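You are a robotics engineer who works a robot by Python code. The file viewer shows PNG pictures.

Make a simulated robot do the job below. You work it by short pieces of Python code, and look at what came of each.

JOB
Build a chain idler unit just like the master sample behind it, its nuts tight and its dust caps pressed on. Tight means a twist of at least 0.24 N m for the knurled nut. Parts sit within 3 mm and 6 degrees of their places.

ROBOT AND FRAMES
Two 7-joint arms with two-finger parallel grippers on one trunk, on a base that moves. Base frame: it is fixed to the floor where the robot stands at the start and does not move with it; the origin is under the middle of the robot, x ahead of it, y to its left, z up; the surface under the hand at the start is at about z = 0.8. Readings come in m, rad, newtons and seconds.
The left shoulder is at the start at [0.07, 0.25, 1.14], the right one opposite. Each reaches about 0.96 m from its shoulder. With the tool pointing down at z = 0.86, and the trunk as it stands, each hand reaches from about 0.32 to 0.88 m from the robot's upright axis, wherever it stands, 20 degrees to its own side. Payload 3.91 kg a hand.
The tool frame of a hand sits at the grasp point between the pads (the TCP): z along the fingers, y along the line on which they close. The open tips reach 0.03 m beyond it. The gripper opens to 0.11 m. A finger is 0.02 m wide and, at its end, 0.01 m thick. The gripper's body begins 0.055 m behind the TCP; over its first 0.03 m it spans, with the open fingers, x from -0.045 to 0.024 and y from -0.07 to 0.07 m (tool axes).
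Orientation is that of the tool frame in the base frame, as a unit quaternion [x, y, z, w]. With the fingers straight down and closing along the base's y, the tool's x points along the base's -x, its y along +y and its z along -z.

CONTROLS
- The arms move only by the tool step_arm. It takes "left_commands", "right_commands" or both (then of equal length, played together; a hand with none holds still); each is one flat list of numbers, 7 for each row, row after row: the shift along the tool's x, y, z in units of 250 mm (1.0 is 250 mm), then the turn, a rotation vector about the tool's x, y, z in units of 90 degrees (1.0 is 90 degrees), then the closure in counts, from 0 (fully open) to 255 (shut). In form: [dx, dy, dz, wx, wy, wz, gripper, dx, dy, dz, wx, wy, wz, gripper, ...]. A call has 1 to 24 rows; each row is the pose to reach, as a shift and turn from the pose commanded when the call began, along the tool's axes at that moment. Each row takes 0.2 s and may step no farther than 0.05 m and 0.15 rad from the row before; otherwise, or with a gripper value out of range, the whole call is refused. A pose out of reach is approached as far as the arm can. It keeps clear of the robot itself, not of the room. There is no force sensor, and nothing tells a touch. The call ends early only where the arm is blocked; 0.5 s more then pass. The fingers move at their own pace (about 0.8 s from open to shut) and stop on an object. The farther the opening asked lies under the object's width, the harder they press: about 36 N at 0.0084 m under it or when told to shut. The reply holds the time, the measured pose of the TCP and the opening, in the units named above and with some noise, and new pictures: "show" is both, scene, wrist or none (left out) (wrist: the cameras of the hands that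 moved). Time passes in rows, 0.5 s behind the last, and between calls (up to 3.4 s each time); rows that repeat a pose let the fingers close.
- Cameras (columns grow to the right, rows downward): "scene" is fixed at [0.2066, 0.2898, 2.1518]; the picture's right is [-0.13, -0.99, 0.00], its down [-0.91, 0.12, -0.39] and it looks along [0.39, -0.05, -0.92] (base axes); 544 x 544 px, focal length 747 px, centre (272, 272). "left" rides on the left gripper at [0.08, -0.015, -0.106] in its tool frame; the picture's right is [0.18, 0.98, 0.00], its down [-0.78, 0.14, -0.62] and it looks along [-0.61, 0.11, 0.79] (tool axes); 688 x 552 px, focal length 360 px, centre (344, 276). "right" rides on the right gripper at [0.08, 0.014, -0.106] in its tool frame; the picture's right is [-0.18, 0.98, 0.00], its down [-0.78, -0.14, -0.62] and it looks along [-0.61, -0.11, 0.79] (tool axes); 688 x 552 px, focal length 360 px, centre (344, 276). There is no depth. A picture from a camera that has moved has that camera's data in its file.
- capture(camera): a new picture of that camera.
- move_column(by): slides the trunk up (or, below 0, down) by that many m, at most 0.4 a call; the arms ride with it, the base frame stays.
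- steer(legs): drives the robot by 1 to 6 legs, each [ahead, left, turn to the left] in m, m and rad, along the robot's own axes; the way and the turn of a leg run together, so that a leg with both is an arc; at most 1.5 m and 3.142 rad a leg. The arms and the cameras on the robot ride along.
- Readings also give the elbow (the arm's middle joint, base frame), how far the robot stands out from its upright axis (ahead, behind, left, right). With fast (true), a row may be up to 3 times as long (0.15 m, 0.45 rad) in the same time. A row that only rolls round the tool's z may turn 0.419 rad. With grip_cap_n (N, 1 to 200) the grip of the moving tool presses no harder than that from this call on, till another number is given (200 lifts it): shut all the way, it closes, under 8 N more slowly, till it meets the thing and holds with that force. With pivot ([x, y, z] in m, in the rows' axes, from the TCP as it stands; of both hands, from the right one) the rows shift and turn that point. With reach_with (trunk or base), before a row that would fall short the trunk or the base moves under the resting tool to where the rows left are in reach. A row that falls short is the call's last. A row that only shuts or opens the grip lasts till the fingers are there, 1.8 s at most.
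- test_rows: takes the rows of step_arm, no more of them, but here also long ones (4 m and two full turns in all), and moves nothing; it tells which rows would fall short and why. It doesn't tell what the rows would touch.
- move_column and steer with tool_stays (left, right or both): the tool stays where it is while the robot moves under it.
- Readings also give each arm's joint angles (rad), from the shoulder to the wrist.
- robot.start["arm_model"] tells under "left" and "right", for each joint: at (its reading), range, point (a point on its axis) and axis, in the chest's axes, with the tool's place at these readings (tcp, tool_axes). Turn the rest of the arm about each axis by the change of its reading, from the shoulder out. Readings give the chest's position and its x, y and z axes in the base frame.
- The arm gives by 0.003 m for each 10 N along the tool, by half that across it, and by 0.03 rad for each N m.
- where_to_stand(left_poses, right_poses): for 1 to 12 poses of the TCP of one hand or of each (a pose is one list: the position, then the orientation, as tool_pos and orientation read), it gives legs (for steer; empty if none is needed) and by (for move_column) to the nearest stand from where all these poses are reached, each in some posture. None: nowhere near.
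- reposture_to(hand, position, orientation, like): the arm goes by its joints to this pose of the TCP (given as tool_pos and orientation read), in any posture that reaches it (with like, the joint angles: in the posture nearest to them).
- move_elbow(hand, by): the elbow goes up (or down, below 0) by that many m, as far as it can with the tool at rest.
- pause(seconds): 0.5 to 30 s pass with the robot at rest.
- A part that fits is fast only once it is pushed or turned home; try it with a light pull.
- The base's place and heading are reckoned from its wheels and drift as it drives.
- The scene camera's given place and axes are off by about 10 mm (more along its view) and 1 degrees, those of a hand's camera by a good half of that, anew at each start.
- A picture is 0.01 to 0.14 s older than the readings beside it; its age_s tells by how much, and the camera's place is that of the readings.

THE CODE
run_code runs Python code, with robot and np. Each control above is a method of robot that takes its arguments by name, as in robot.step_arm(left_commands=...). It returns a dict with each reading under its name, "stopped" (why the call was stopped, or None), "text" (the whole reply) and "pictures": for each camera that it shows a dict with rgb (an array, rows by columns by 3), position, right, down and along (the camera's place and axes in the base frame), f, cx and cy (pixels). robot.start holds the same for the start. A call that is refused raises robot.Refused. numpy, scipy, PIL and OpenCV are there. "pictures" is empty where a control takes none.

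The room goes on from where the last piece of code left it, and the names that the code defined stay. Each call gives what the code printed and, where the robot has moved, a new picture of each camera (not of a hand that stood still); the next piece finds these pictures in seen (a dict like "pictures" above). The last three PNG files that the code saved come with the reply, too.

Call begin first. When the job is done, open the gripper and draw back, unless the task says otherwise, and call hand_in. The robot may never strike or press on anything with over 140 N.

Request:
begin()

```text
The code runs in /workdir/runs/start0.
t: 0.0
left_tool_pos: [0.4808, 0.4983, 1.1544]
left_orientation: [0.001, 1.0, 0.0, 0.0]
left_grip_width: 0.1097
left_joint angles: [1.705, -0.276, 1.169, 1.775, 1.346, 1.967, 1.573]
left_elbow: [0.4532, 0.1595, 1.2004]
right_tool_pos: [0.5727, -0.0772, 1.1491]
right_orientation: [-0.001, 1.0, 0.001, -0.001]
right_grip_width: 0.1103
right_joint angles: [1.663, 0.396, -1.159, 1.606, 1.677, -2.012, 1.251]
right_elbow: [0.4433, -0.3872, 1.1826]
trunk travel left (down, up): [-0.575, 0.365]
robot x, y, heading: [-0.0023, 0.0027, -0.003]
stands out: [0.623, 0.29, 0.569, 0.468]
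chest position: [0.0033, 0.0006, 1.1408]
chest axes: [[1.0, 0.0, -0.0044], [0.0, 1.0, -0.0002], [0.0044, 0.0002, 1.0]]
at 0 s; pictures: scene, right, left
```

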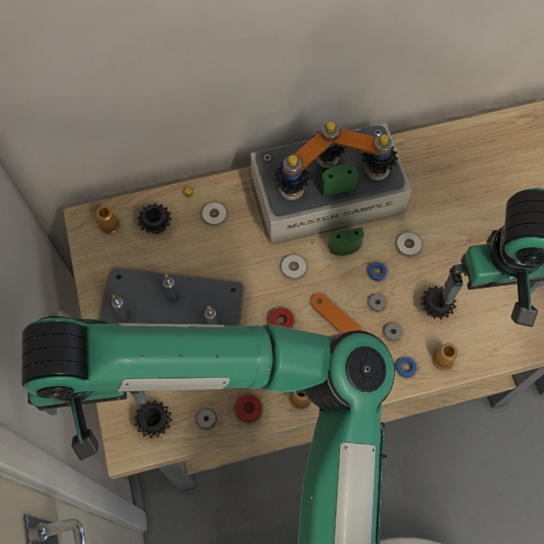

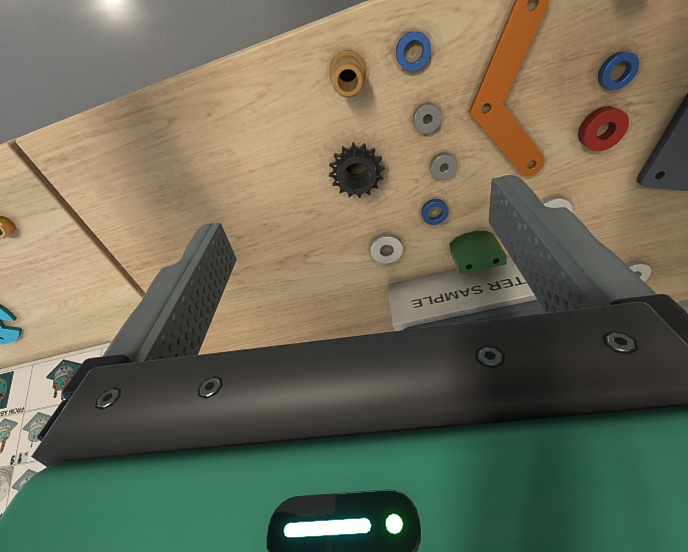

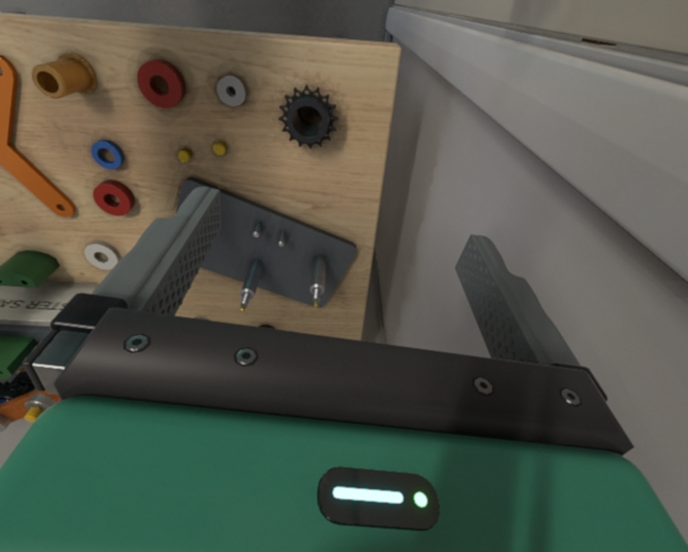

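```python
import numpy as np, cv2, json
from PIL import Image
from scipy.spatial.transform import Rotation as R
s=robot.start
print(s.keys())
print(s['arm_model'])
P=s['pictures']
for k,v in P.items(): print(k,{a:(b if a!='rgb' else b.shape) for a,b in v.items()})
def crop(rgb,x0,y0,x1,y1,sc,name):
    im=Image.fromarray(rgb).crop((x0,y0,x1,y1)).resize((int((x1-x0)*sc),int((y1-y0)*sc)),Image.LANCZOS); im.save(name)
crop(P['scene']['rgb'],240,100,430,260,6,'a.png')
crop(P['scene']['rgb'],50,160,480,460,2.6,'b.png')
```

```text
dict_keys(['stopped', 'text', 't', 'left_tool_pos', 'left_orientation', 'left_grip_width', 'left_joint angles', 'left_elbow', 'right_tool_pos', 'right_orientation', 'right_grip_width', 'right_joint angles', 'right_elbow', 'trunk travel left (down, up)', 'robot x, y, heading', 'stands out', 'chest position', 'chest axes', 'pictures', 'arm_model'])
{'left': {'at': [1.70466, -0.27541, 1.16989, 1.77448, 1.34547, 1.96611, 1.57237], 'range': [[-1.15192, 2.96706], [-0.40143, 2.56563], [-2.56563, 2.56563], [0.03491, 2.51327], [-2.86234, 2.86234], [-2.00713, 2.00713], [-3.00197, 3.00197]], 'point': [[0.065, 0.1742, 0.0007], [0.065, 0.2498, 0.0007], [0.1794, 0.2172, 0.0166], [0.4501, 0.1587, 0.0621], [0.4693, 0.2662, 0.1121], [0.4686, 0.4984, 0.2091], [0.4691, 0.4984, 0.1541]], 'axis': [[0.0, -1.0, -0.0002], [-0.1378, -0.0002, 0.9905], [-0.9531, 0.272, -0.1325], [-0.232, -0.3757, 0.8972], [0.0026, -0.9226, -0.3857], [-1.0, 0.001, -0.0091], [-0.0091, -0.0005, 1.0]], 'slides': [False, False, False, False, False, False, False], 'tcp': [0.4704, 0.4985, 0.0191], 'tool_axes': [[-1.0, -0.0006, -0.0091], [-0.0006, 1.0, 0.0005], [0.0091, 0.0005, -1.0]]}, 'right': {'at': [1.66295, 0.39602, -1.15907, 1.6057, 1.67779, -2.01184, 1.25088], 'range': [[-1.15192, 2.96706], [-0.40143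, 2.56563], [-2.56563, 2.56563], [0.03491, 2.51327], [-2.86234, 2.86234], [-2.00713, 2.00713], [-3.00197, 3.00197]], 'point': [[0.065, -0.1746, 0.0006], [0.065, -0.2502, 0.0006], [0.1752, -0.2965, 0.0112], [0.4386, -0.3876, 0.0448], [0.4904, -0.2931, 0.0977], [0.5611, -0.0771, 0.2056], [0.5616, -0.0771, 0.1506]], 'axis': [[0.0, -1.0, -0.0002], [0.0964, 0.0002, -0.9953], [0.9183, -0.3858, 0.0888], [-0.242, -0.3694, 0.8972], [0.281, 0.8584, 0.4292], [0.9492, -0.3145, 0.0074], [0.0079, 0.0001, -1.0]], 'slides': [False, False, False, False, False, False, False], 'tcp': [0.5626, -0.0771, 0.0156], 'tool_axes': [[-1.0, 0.0, -0.0079], [0.0, 1.0, 0.0001], [0.0079, 0.0001, -1.0]]}}
scene {'position': array([0.2066, 0.2898, 2.1518]), 'right': array([-0.1267, -0.9919,  0.    ]), 'down': array([-0.9138,  0.1167, -0.3891]), 'along': array([ 0.386 , -0.0493, -0.9212]), 'f': 747.3, 'cx': 272.0, 'cy': 272.0, 'age_s': 0.031, 'rgb': (544, 544, 3)}
right {'position': array([ 0.4925, -0.0618,  1.2568]), 'right': array([ 1.784e-01,  9.840e-01, -4.000e-04]), 'down': array([ 0.7759, -0.1404,  0.6151]), 'along': array([ 0.6052, -0.11  , -0.7884]), 'f': 360.0, 'cx': 344.0, 'cy': 276.0, 'age_s': 0.017, 'rgb': (552, 688, 3)}
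left {'position': array([0.4012, 0.4856, 1.2595]), 'right': array([-0.1782,  0.984 ,  0.0015]), 'down': array([0.7755, 0.1395, 0.6157]), 'along': array([ 0.6056,  0.1109, -0.788 ]), 'f': 360.0, 'cx': 344.0, 'cy': 276.0, 'age_s': 0.032, 'rgb': (552, 688, 3)}
at 0 s; pictures: a.png, b.png
```

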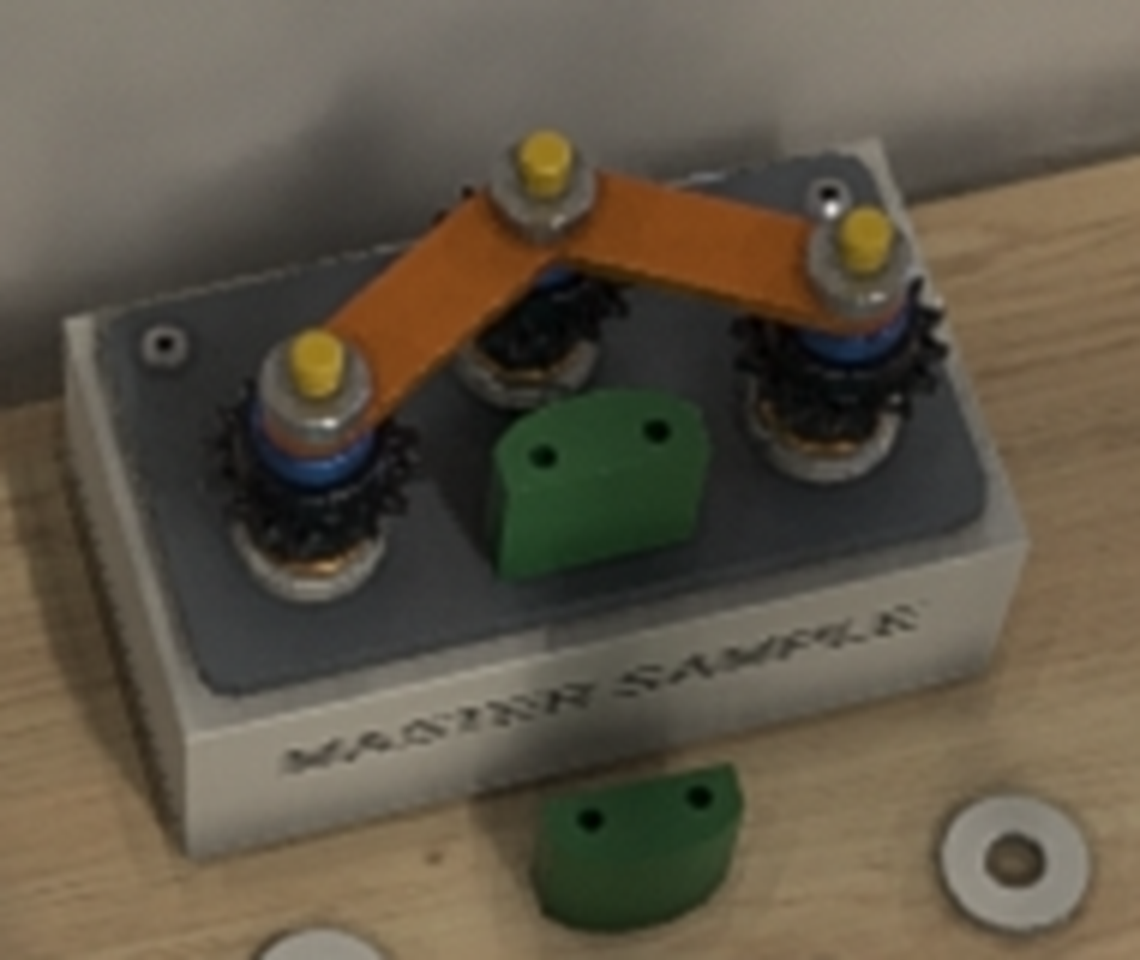

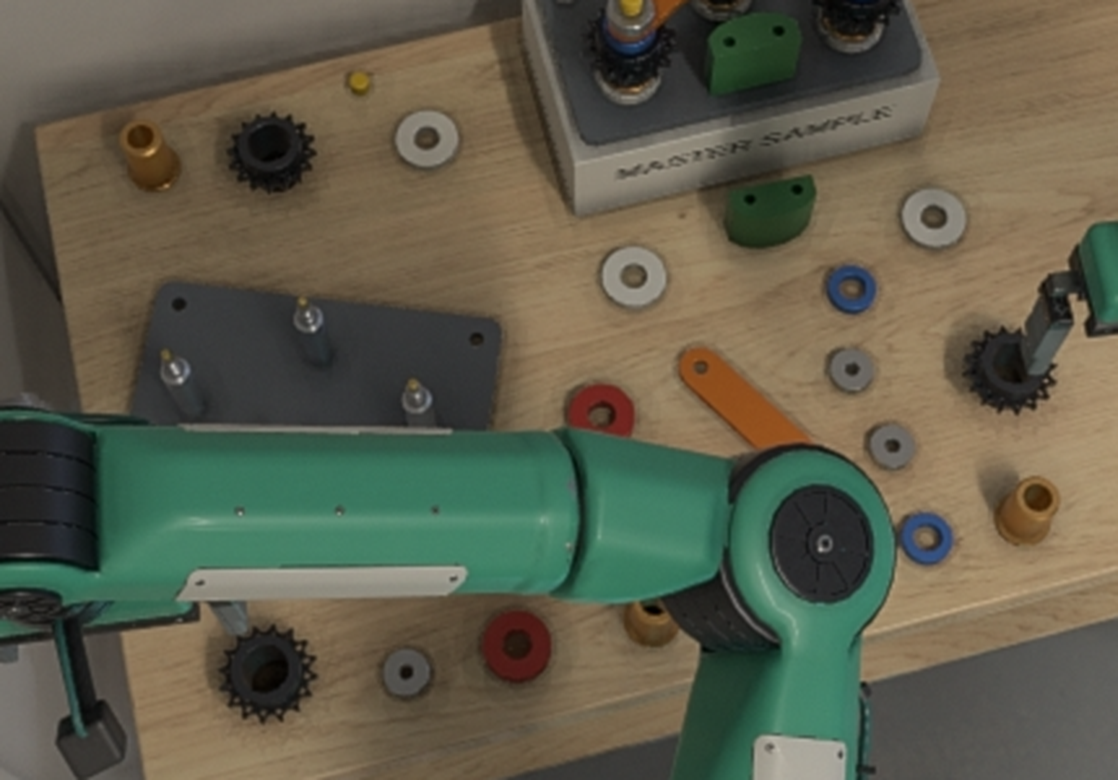

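```python
def ray(p,u,v):
    d=np.array(p['along'])+np.array(p['right'])*(u-p['cx'])/p['f']+np.array(p['down'])*(v-p['cy'])/p['f']
    return np.array(p['position']),d/np.linalg.norm(d)
def onz(p,u,v,z):
    o,d=ray(p,u,v); return o+d*(z-o[2])/d[2]
def proj(p,X):
    X=np.asarray(X,float)-np.array(p['position']); M=np.linalg.inv(np.array([p['right'],p['down'],p['along']]).T)
    c=X@M.T
    return np.stack([p['cx']+p['f']*c[...,0]/c[...,2],p['cy']+p['f']*c[...,1]/c[...,2]],-1)
def tri(obs):
    A=np.zeros((3,3));b=np.zeros(3)
    for p,u,v in obs:
        o,d=ray(p,u,v);M=np.eye(3)-np.outer(d,d);A+=M;b+=M@o
    X=np.linalg.solve(A,b)
    return X,[np.round(proj(p,X)-[u,v],1) for p,u,v in obs]
np.set_printoptions(precision=4,suppress=True,linewidth=160)
S0=P['scene'];R0=P['right'];L0=P['left']
for n,(u,v) in dict(tc_fl=(64,208),tc_nl=(109,478),tnr=(544,366),tfr=(544,101),bush1=(109,224),spr1=(154,219),cap1=(188,191),w1=(214,213),w2=(293,266),w3=(409,243),green=(346,243),blue1=(377,270),nut1=(377,302),nut2=(392,331),blue2=(406,367),bush2=(443,360),spr2=(438,302),red1=(281,319),red2=(248,408),nut3=(206,418),spr3=(153,419),bush3=(300,400),ph1=(119,277),ph2=(233,290),mb1=(272,243),mb2=(405,211)).items():
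    print(n,onz(S0,u,v,0.8))
print(tri([(S0,409,243),(R0,386,249)]))
print(tri([(S0,377,270),(R0,434,211)]))
print(tri([(S0,406,367),(R0,413,51)]))
print(tri([(S0,206,418),(L0,231,90)]))
print(tri([(S0,248,408),(L0,161,83)]))
print(tri([(S0,293,266),(L0,101,256)]))
print(tri([(R0,618,70),(L0,107,154)]))
print(tri([(R0,604,129),(L0,113,198)]))
Image.fromarray(R0['rgb'][::-1,::-1]).resize((1376,1104),Image.LANCZOS).save('a.png')
Image.fromarray(L0['rgb'][::-1,::-1]).resize((1376,1104),Image.LANCZOS).save('b.png')
Image.fromarray(S0['rgb']).resize((1088,1088),Image.LANCZOS).save('c.png')
print(s['text'])
```

```text
tc_fl [0.9671 0.6199 0.8   ]
tc_nl [0.4192 0.5517 0.8   ]
tnr [ 0.52   -0.2615  0.8   ]
tfr [ 1.0984 -0.4201  0.8   ]
bush1 [0.919  0.5305 0.8   ]
spr1 [0.9188 0.4396 0.8   ]
cap1 [0.9744 0.366  0.8   ]
w1 [0.917  0.3178 0.8   ]
w2 [0.7805 0.1748 0.8   ]
w3 [ 0.8007 -0.0618  0.8   ]
green [0.8167 0.063  0.8   ]
blue1 [0.7511 0.0122 0.8   ]
nut1 [0.685  0.0243 0.8   ]
nut2 [0.6234 0.0067 0.8   ]
blue2 [ 0.5507 -0.0059  0.8   ]
bush2 [ 0.5552 -0.0772  0.8   ]
spr2 [ 0.67   -0.0925  0.8   ]
red1 [0.674  0.2127 0.8   ]
red2 [0.5115 0.295  0.8   ]
nut3 [0.503  0.3726 0.8   ]
spr3 [0.5134 0.4681 0.8   ]
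bush3 [0.5141 0.1988 0.8   ]
ph1 [0.8004 0.516  0.8   ]
ph2 [0.745  0.2975 0.8   ]
mb1 [0.8354 0.2095 0.8   ]
mb2 [ 0.8724 -0.0679  0.8   ]
(array([ 0.7893, -0.0547,  0.8229]), [array([-0.4,  0.7]), array([-0.5,  1. ])])
(array([0.7424, 0.0165, 0.8182]), [array([-0.2,  0.7]), array([-0.3,  1. ])])
(array([ 0.5477, -0.0007,  0.8207]), [array([-0.6, -1.1]), array([-0.9, -2.3])])
(array([0.5067, 0.373 , 0.7979]), [array([-0.3, -1.8]), array([-0. , -3.1])])
(array([0.5139, 0.2951, 0.8001]), [array([-0.2, -1.3]), array([-0.2, -2.3])])
(array([0.7789, 0.1752, 0.8041]), [array([-0., -0.]), array([-0., -0.])])
(array([0.6094, 0.2212, 0.808 ]), [array([0., 0.]), array([-0., -0.])])
(array([0.6696, 0.2188, 0.8128]), [array([-0.1, -0.8]), array([0.1, 0.7])])
t: 0.0
left_tool_pos: [0.4808, 0.4983, 1.1544]
left_orientation: [0.001, 1.0, 0.0, 0.0]
left_grip_width: 0.1097
left_joint angles: [1.705, -0.276, 1.169, 1.775, 1.346, 1.967, 1.573]
left_elbow: [0.4532, 0.1595, 1.2004]
right_tool_pos: [0.5727, -0.0772, 1.1491]
right_orientation: [-0.001, 1.0, 0.001, -0.001]
right_grip_width: 0.1103
right_joint angles: [1.663, 0.396, -1.159, 1.606, 1.677, -2.012, 1.251]
right_elbow: [0.4433, -0.3872, 1.1826]
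trunk travel left (down, up): [-0.575, 0.365]
robot x, y, heading: [-0.0023, 0.0027, -0.003]
stands out: [0.623, 0.29, 0.569, 0.468]
chest position: [0.0033, 0.0006, 1.1408]
chest axes: [[1.0, 0.0, -0.0044], [0.0, 1.0, -0.0002], [0.0044, 0.0002, 1.0]]
at 0 s; pictures: a.png, b.png, c.png
```

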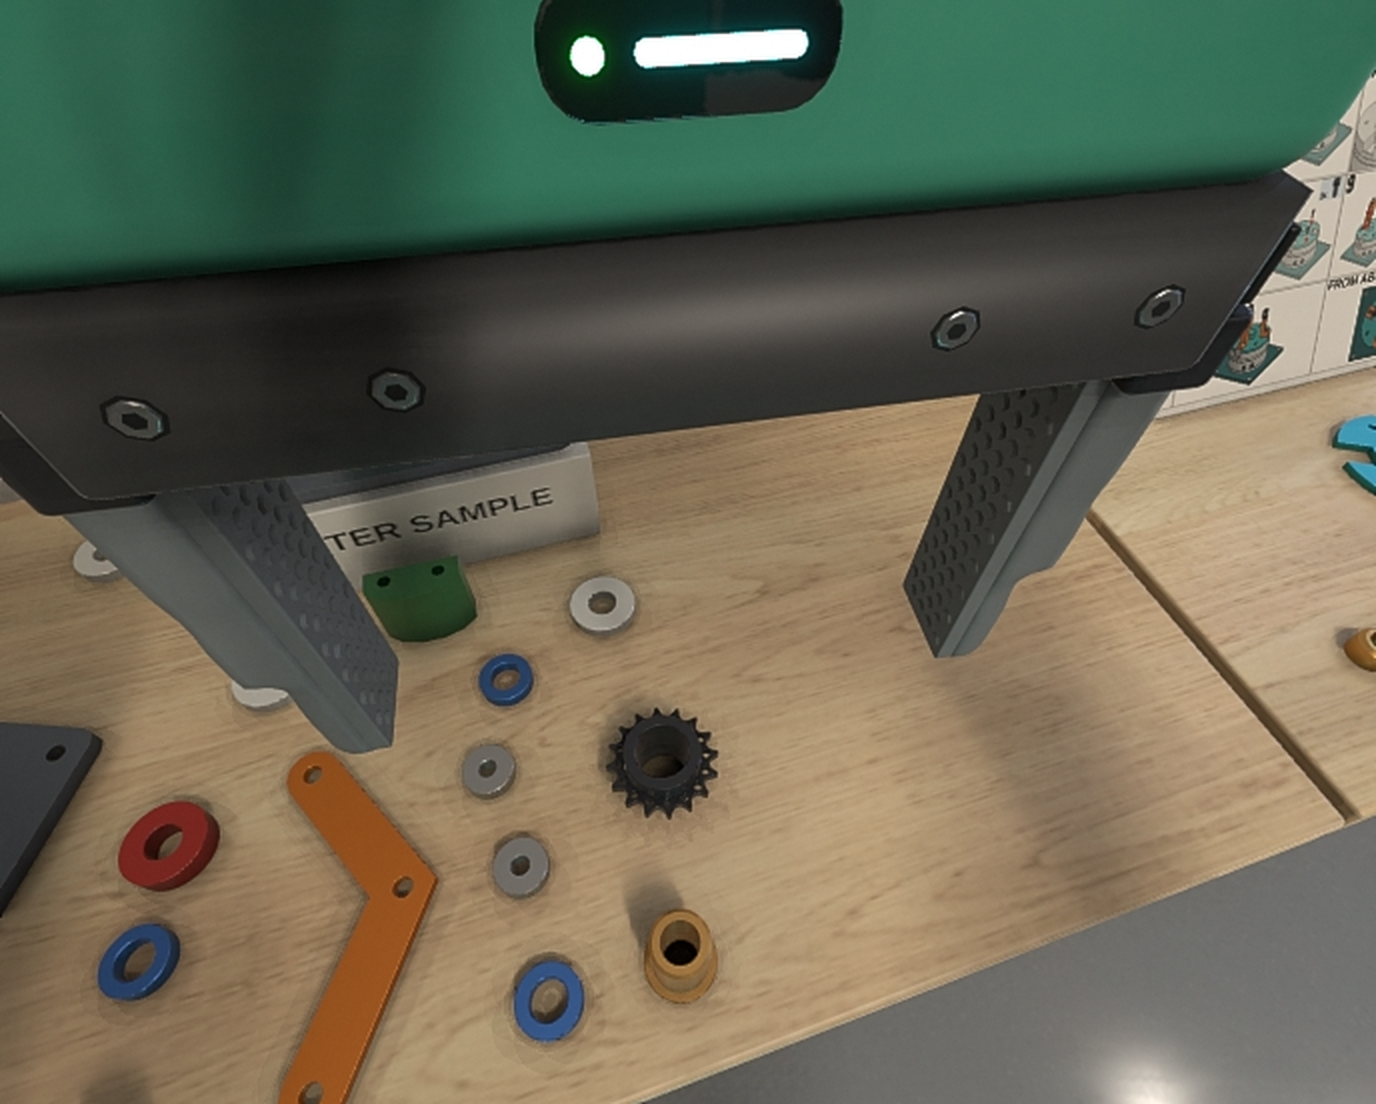

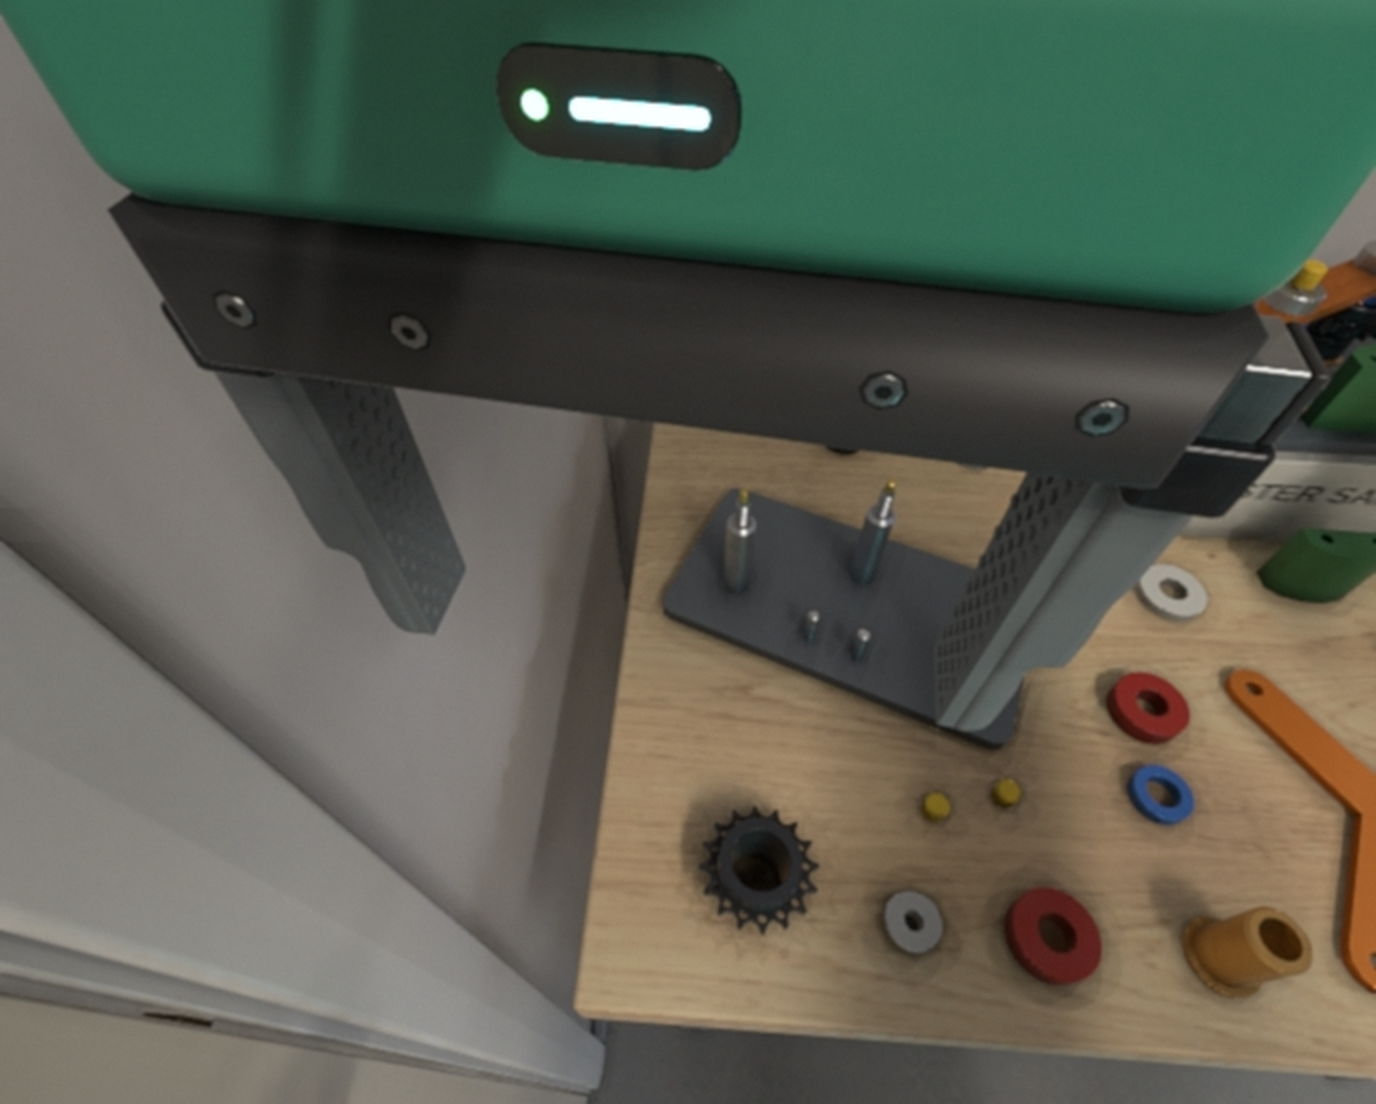

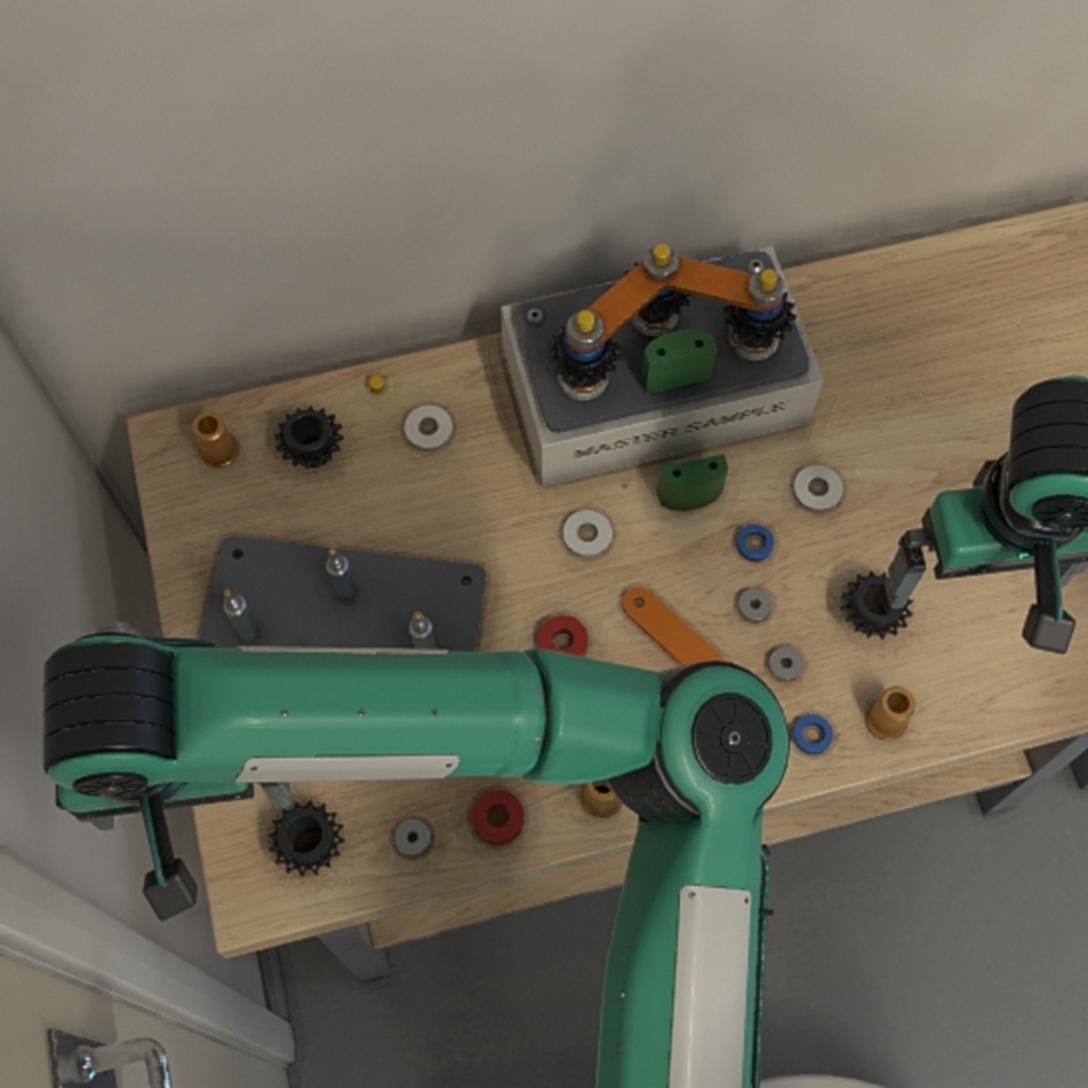

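```python
import time
t0=time.time()
r=robot.capture(camera='right');print(r.keys(),r['text'],time.time()-t0)
A=[]
for i in range(8):
    t0=time.time();r=robot.pause(seconds=0.5)
    print(r['t'],r['right_tool_pos'],r['right_orientation'],r['left_tool_pos'],r['left_orientation'],r['right_grip_width'],r['robot x, y, heading'],r['right_joint angles'],round(time.time()-t0,2))
for i in range(4):
    r=robot.capture(camera='right');p=r['pictures']['right'];print(p['position'],p['right'],p['along'],p['age_s'])
print([x for x in dir(robot) if not x.startswith('_')])
```

```text
dict_keys(['stopped', 'text', 'taken', 'pictures']) taken 0.6844809055328369
0.5 [0.573, -0.0768, 1.1492] [-0.001, 1.0, 0.001, -0.001] [0.4812, 0.4986, 1.1546] [0.001, 1.0, 0.0, 0.0] 0.1103 [-0.0023, 0.0027, -0.003] [1.663, 0.394, -1.159, 1.604, 1.679, -2.012, 1.25] 0.33
1.0 [0.573, -0.0768, 1.1493] [-0.001, 1.0, 0.001, -0.001] [0.4811, 0.4986, 1.1545] [0.001, 1.0, 0.0, 0.0] 0.1103 [-0.0023, 0.0027, -0.003] [1.663, 0.394, -1.159, 1.604, 1.677, -2.012, 1.25] 0.31
1.5 [0.573, -0.0769, 1.1493] [-0.001, 1.0, 0.001, -0.001] [0.4811, 0.4986, 1.1545] [0.001, 1.0, 0.0, 0.0] 0.1103 [-0.0023, 0.0027, -0.003] [1.663, 0.394, -1.159, 1.604, 1.677, -2.012, 1.25] 0.24
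2.0 [0.573, -0.0769, 1.1492] [-0.001, 1.0, 0.001, -0.001] [0.4811, 0.4986, 1.1545] [0.001, 1.0, 0.0, 0.0] 0.1103 [-0.0023, 0.0027, -0.003] [1.663, 0.394, -1.159, 1.604, 1.677, -2.012, 1.25] 0.23
2.5 [0.573, -0.0769, 1.1492] [-0.001, 1.0, 0.001, -0.001] [0.4811, 0.4986, 1.1545] [0.001, 1.0, 0.0, 0.0] 0.1103 [-0.0023, 0.0027, -0.003] [1.663, 0.394, -1.159, 1.604, 1.677, -2.012, 1.25] 0.43
3.1 [0.573, -0.0769, 1.1492] [-0.001, 1.0, 0.001, -0.001] [0.4811, 0.4986, 1.1545] [0.001, 1.0, 0.0, 0.0] 0.1103 [-0.0023, 0.0027, -0.003] [1.663, 0.394, -1.159, 1.604, 1.677, -2.012, 1.25] 0.27
3.6 [0.573, -0.0769, 1.1492] [-0.001, 1.0, 0.001, -0.001] [0.4811, 0.4986, 1.1545] [0.001, 1.0, 0.0, 0.0] 0.1103 [-0.0023, 0.0027, -0.003] [1.663, 0.394, -1.159, 1.604, 1.677, -2.012, 1.25] 0.23
4.1 [0.573, -0.0769, 1.1493] [-0.001, 1.0, 0.001, -0.001] [0.4811, 0.4986, 1.1545] [0.001, 1.0, 0.0, 0.0] 0.1103 [-0.0023, 0.0027, -0.003] [1.663, 0.394, -1.159, 1.604, 1.677, -2.012, 1.25] 0.19
[ 0.4929 -0.0614  1.257 ] [ 0.1784  0.984  -0.0008] [ 0.6044 -0.1102 -0.789 ] 0.016
[ 0.4929 -0.0614  1.257 ] [ 0.1784  0.984  -0.0008] [ 0.6044 -0.1102 -0.789 ] 0.016
[ 0.4929 -0.0614  1.257 ] [ 0.1784  0.984  -0.0008] [ 0.6044 -0.1102 -0.789 ] 0.016
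[ 0.4929 -0.0614  1.257 ] [ 0.1784  0.984  -0.0008] [ 0.6044 -0.1102 -0.789 ] 0.016
['Refused', 'start']
at 4 s; pictures: scene
```

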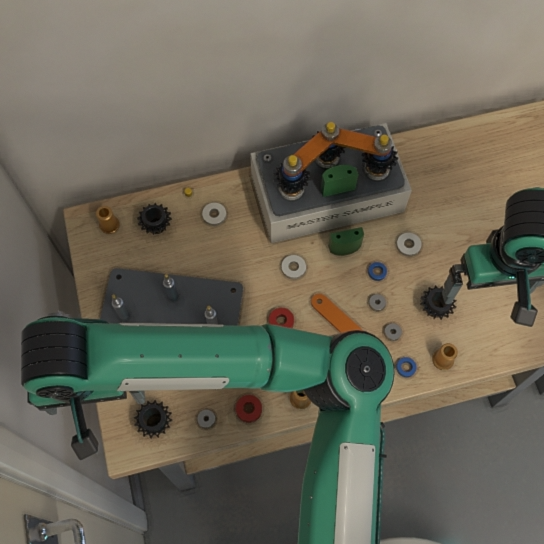

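```python
AM=s['arm_model']
ST={k:v for k,v in r.items()}
ST=dict(robot.pause(seconds=0.5))
def meas(h,st=None):
    st=st or ST
    return np.array(st[h+'_tool_pos'],float),R.from_quat(st[h+'_orientation']).as_matrix()
CMD={h:meas(h) for h in('left','right')}
GR={'left':0,'right':0}
def upd(r):
    for k,v in r.items():
        if k!='pictures': ST[k]=v
    if r.get('stopped'): print('STOPPED:',r['stopped'])
    return r
def resync(h): CMD[h]=meas(h)
def down(yaw=0,pitch=0,roll=0):
    # tool down, yaw about base z (deg); pitch>0 tilts the fingers forward (away from the camera side)
    R0_=np.diag([-1.,1,-1])
    return R.from_euler('z',yaw,degrees=True).as_matrix()@R.from_euler('y',-pitch,degrees=True).as_matrix()@R.from_euler('x',roll,degrees=True).as_matrix()@R0_
def rows_for(h,poses):
    p0,M0=CMD[h];out=[]
    for p,M,g in poses:
        out+=list(M0.T@(p-p0)/0.25)+list(R.from_matrix(M0.T@M).as_rotvec()/(np.pi/2))+[float(g)]
    return [float(x) for x in out]
def interp(p0,M0,p1,M1,g,ds=0.04,da=0.13):
    rv=R.from_matrix(M0.T@M1).as_rotvec()
    n=max(1,int(np.ceil(max(np.linalg.norm(p1-p0)/ds,np.linalg.norm(rv)/da)-1e-9)))
    return [(p0+(p1-p0)*i/n,M0@R.from_rotvec(rv*i/n).as_matrix(),g) for i in range(1,n+1)]
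def play(h,poses,maxrot=2.8,**kw):
    i=0;r=None
    while i<len(poses):
        ch=[]
        for q in poses[i:i+24]:
            if ch and np.linalg.norm(R.from_matrix(CMD[h][1].T@q[1]).as_rotvec())>maxrot: break
            ch.append(q)
        r=upd(robot.step_arm(**{h+'_commands':rows_for(h,ch)},**kw))
        i+=len(ch);GR[h]=ch[-1][2]
        CMD[h]=(np.array(ch[-1][0]),np.array(ch[-1][1]))
        if r.get('stopped'):
            print(r['text']);resync(h);return False
    return True
def go(h,p=None,M=None,g=None,ds=0.04,da=0.13,hold=0,**kw):
    p0,M0=CMD[h]
    p=p0 if p is None else np.array(p,float);M=M0 if M is None else M;g=GR[h] if g is None else g
    poses=interp(p0,M0,p,M,g,ds,da);poses+=[poses[-1]]*hold
    return play(h,poses,**kw)
def err(h):
    p,M=meas(h);return (p-CMD[h][0])*1000,np.degrees(R.from_matrix(M@CMD[h][1].T).as_rotvec())
def info(h):
    e=err(h);print(h,'pos',np.array(ST[h+'_tool_pos']),'err mm',e[0].round(1),'deg',e[1].round(2),'w',ST[h+'_grip_width'],'q',ST[h+'_joint angles'],'elb',ST[h+'_elbow'],'chest',ST['chest position'])
def test(h,p,M):
    r=robot.test_rows(**{h+'_commands':rows_for(h,[(np.array(p,float),M,GR[h])])});print(r['text']);return r
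def fk(h,q,allp=False):
    m=AM[h];T=np.eye(4);pts=[]
    for i in range(7):
        a=np.array(m['axis'][i]);a=a/np.linalg.norm(a);c=np.array(m['point'][i])
        pts.append((T@np.r_[c,1])[:3])
        Rm=R.from_rotvec(a*(q[i]-m['at'][i])).as_matrix();Ti=np.eye(4);Ti[:3,:3]=Rm;Ti[:3,3]=c-Rm@c
        T=T@Ti
    p=(T@np.r_[m['tcp'],1])[:3];M=T[:3,:3]@np.array(m['tool_axes']).T
    return (p,M,np.array(pts)) if allp else (p,M)
print(fk('right',ST['right_joint angles']),fk('right',[0]*7,True),fk('left',[0]*7,True))
def cap(c): 
    p=robot.capture(camera=c)['pictures'][c];p['st']=dict(ST);return p
def show(p,name,box=None,sc=1.6,flip=True):
    im=Image.fromarray(p['rgb'])
    if box: im=im.crop(box)
    im=im.resize((int(im.width*sc),int(im.height*sc)),Image.LANCZOS)
    if flip: im=im.rotate(180)
    im.save(name)
test('right',[0.72,0.0,1.05],down(7,45))
test('right',[0.76,0.05,1.02],down(7,60))
```

```text
(array([ 0.5628, -0.0763,  0.0157]), array([[-1.   , -0.001,  0.008],
       [-0.001,  1.   ,  0.   ],
       [-0.008, -0.   , -1.   ]])) (array([ 0.0691, -0.2502, -0.9594]), array([[-1.    ,  0.0001,  0.0045],
       [ 0.0001,  1.    ,  0.    ],
       [-0.0045,  0.    , -1.    ]]), array([[ 0.065 , -0.1746,  0.0006],
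       [ 0.065 , -0.2502,  0.0006],
       [ 0.0655, -0.2502, -0.1194],
       [ 0.0867, -0.2502, -0.3993],
       [ 0.0673, -0.2502, -0.5178],
       [ 0.0683, -0.2502, -0.7694],
       [ 0.0686, -0.2502, -0.8244]])) (array([ 0.0692,  0.2499, -0.9593]), array([[-1.    ,  0.    ,  0.0046],
       [ 0.    ,  1.    ,  0.0001],
       [-0.0046,  0.0001, -1.    ]]), array([[ 0.065 ,  0.1742,  0.0007],
       [ 0.065 ,  0.2498,  0.0007],
       [ 0.0655,  0.2499, -0.1193],
       [ 0.0866,  0.2499, -0.3992],
       [ 0.0671,  0.2499, -0.5177],
       [ 0.0683,  0.2499, -0.7693],
       [ 0.0685,  0.2499, -0.8243]]))
every row is in reach
every row is in reach
at 5 s; pictures: scene
```

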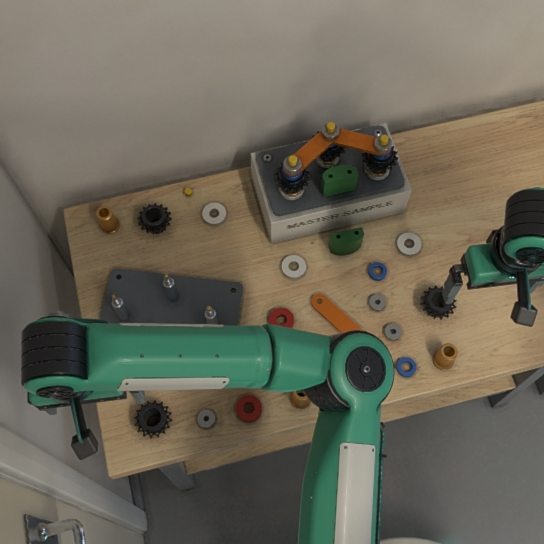

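```python
print(tri([(S0,292.5,160),(L0,33,416)]))
go('right',[0.70,0.0,1.07],down(7,45));info('right')
V1=cap('right');show(V1,'a.png',sc=2)
```

```text
(array([0.8989, 0.1644, 1.0016]), [array([0., 0.]), array([0.1, 0.1])])
right pos [ 0.7011 -0.0003  1.0726] err mm [ 1.1 -0.3  2.6] deg [-0.08 -0.02 -0.21] w 0.1103 q [1.632, 0.346, -1.47, 1.66, 0.901, -1.4, 1.223] elb [0.4529, -0.3693, 1.1639] chest [0.0033, 0.0008, 1.1403]
at 7 s; pictures: scene, right, a.png
```

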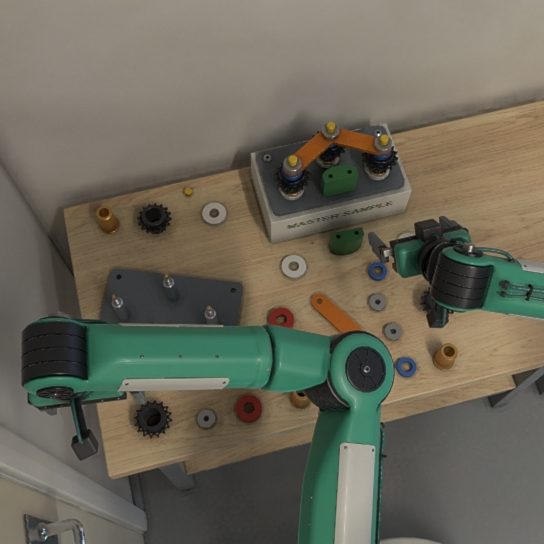

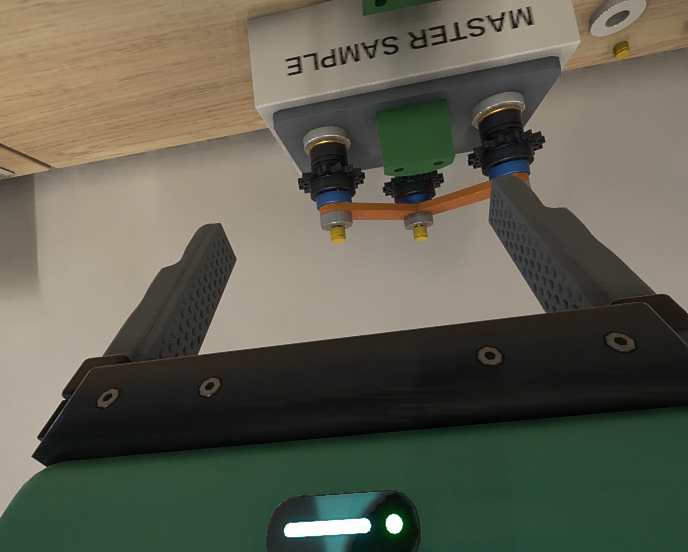

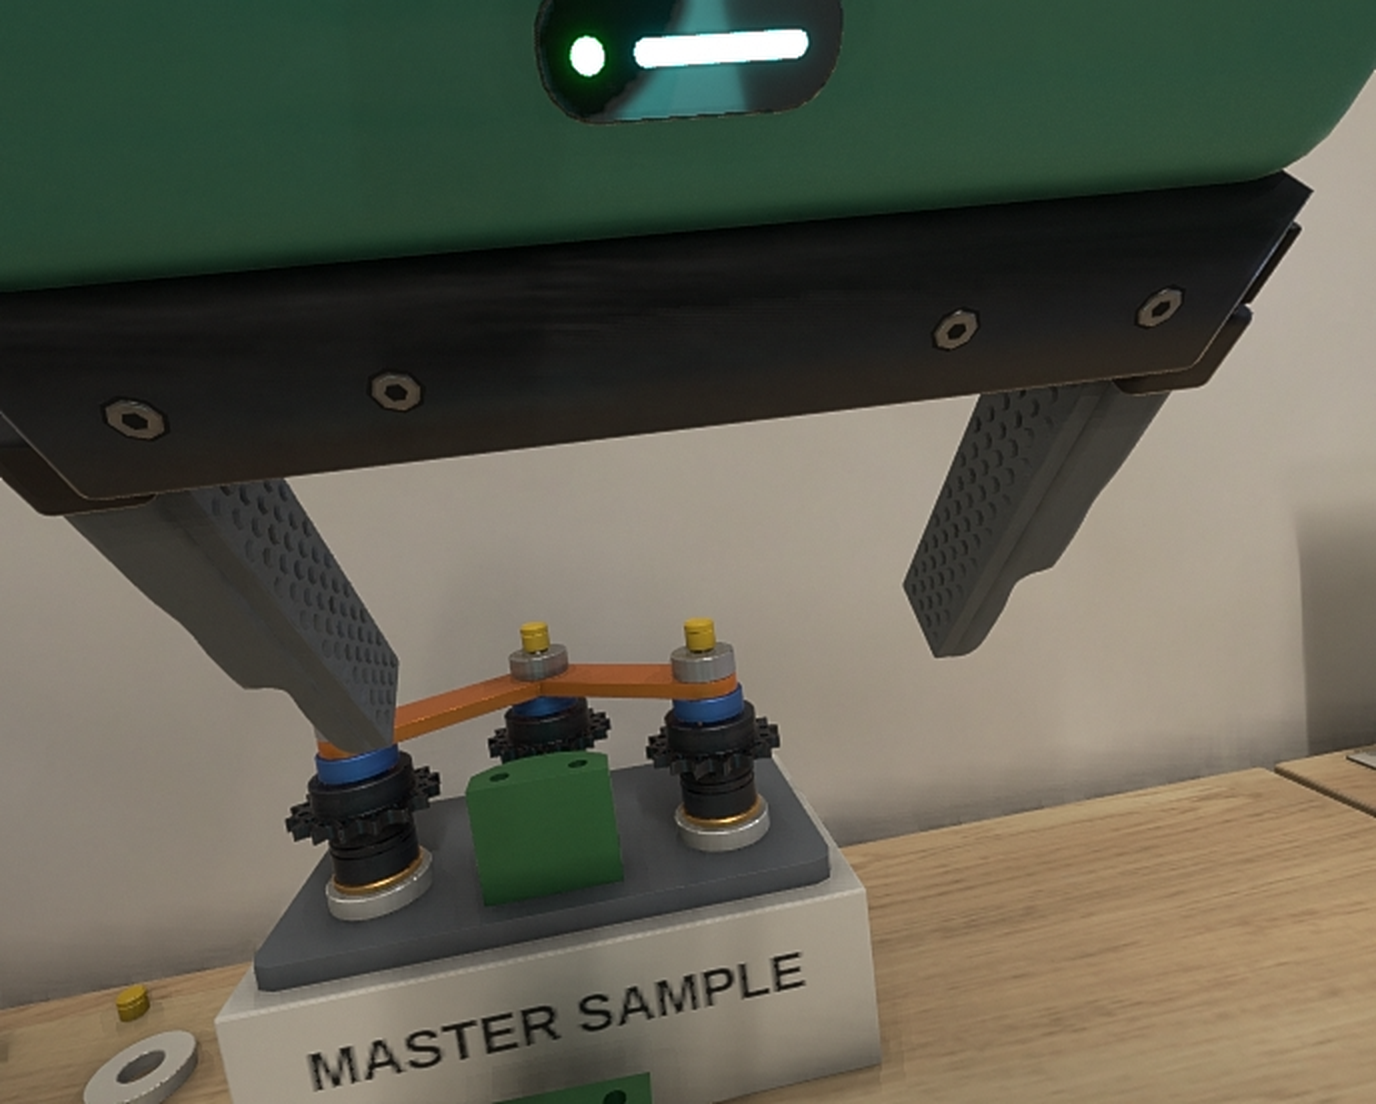

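```python
print(tri([(S0,331,126.5),(V1,420.5,237)]),tri([(S0,384.5,139.5),(V1,338.5,240)]))
print(tri([(S0,330.5,176),(V1,438.5,163.5)]),tri([(S0,349.5,171.5),(V1,399,170)]))
print(tri([(S0,411,190),(V1,255.5,107)]),tri([(S0,271.5,222),(V1,580,42)]))
go('right',[0.78,0.02,1.04],down(7,45));info('right')
V2=cap('right');show(V2,'a.png',(150,0,688,330),sc=2.6)
```

```text
(array([0.954 , 0.0885, 1.0095]), [array([-0.9,  0.6]), array([-1.6,  0.9])]) (array([ 0.9142, -0.0015,  1.0108]), [array([-1.2,  0.4]), array([-2.1,  1. ])])
(array([0.8803, 0.0975, 0.9601]), [array([-0.9,  0.7]), array([-2. ,  1.5])]) (array([0.8856, 0.0618, 0.9595]), [array([-1.1,  0.8]), array([-2.3,  1.6])])
(array([ 0.8714, -0.0619,  0.8888]), [array([-1.4,  0.3]), array([-2.8,  1.1])]) (array([0.8334, 0.2116, 0.8934]), [array([-0.5,  1. ]), array([-2.3,  2.5])])
right pos [0.7783 0.0189 1.0423] err mm [-1.7 -1.1  2.3] deg [-0.31  0.23 -0.3 ] w 0.1103 q [1.571, 0.227, -1.478, 1.356, 0.866, -1.255, 1.091] elb [0.4659, -0.3171, 1.1483] chest [0.0061, 0.0007, 1.1463]
at 8 s; pictures: scene, right, a.png
```

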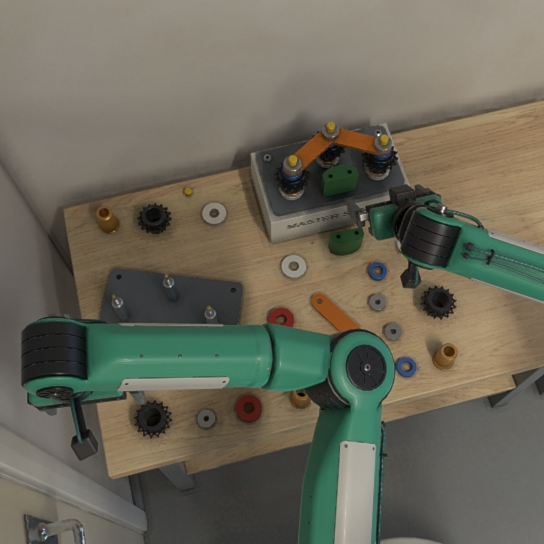

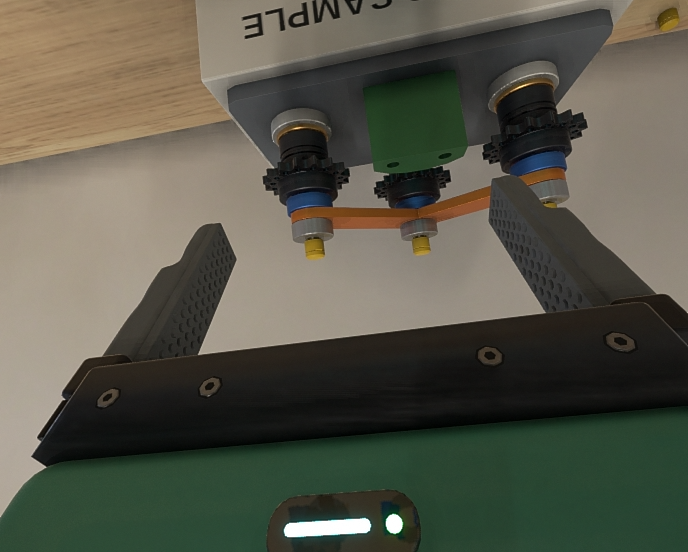

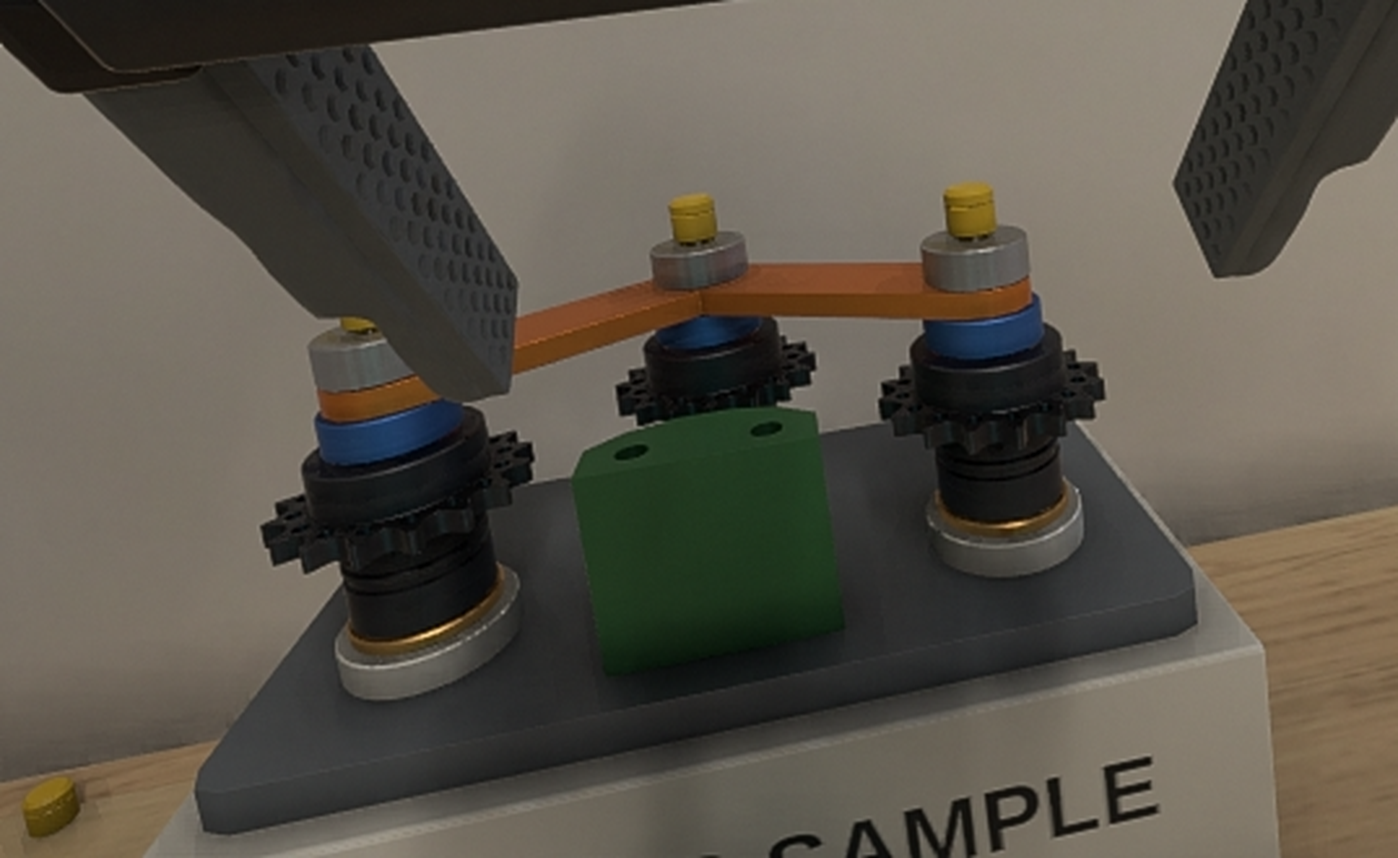

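```python
test('right',[0.84,-0.07,1.06],down(40,40))
go('right',[0.80,-0.06,1.07],down(25,40));go('right',[0.85,-0.07,1.07],down(50,40));info('right')
V3=cap('right');show(V3,'a.png',(150,0,688,330),sc=2.6)
go('right',[0.78,-0.02,1.08],down(10,35));go('right',[0.80,0.10,1.09],down(-5,30));info('right')
V4=cap('right');show(V4,'b.png',(100,0,638,330),sc=2.6)
```

```text
every row is in reach
right pos [ 0.8503 -0.0716  1.071 ] err mm [ 0.3 -1.6  1. ] deg [-0.15 -0.06 -0.08] w 0.1103 q [1.527, 0.307, -1.237, 0.944, 1.531, -1.127, -0.291] elb [0.4569, -0.3518, 1.1422] chest [0.005, 0.0001, 1.1517]
right pos [0.8012 0.0987 1.0919] err mm [ 1.2 -1.3  1.9] deg [-0.07  0.18 -0.01] w 0.1103 q [1.693, -0.162, -1.424, 0.728, 1.119, -1.449, 0.976] elb [0.4577, -0.1633, 1.194] chest [0.0055, 0.0008, 1.1458]
at 14 s; pictures: scene, right, a.png, b.png
```

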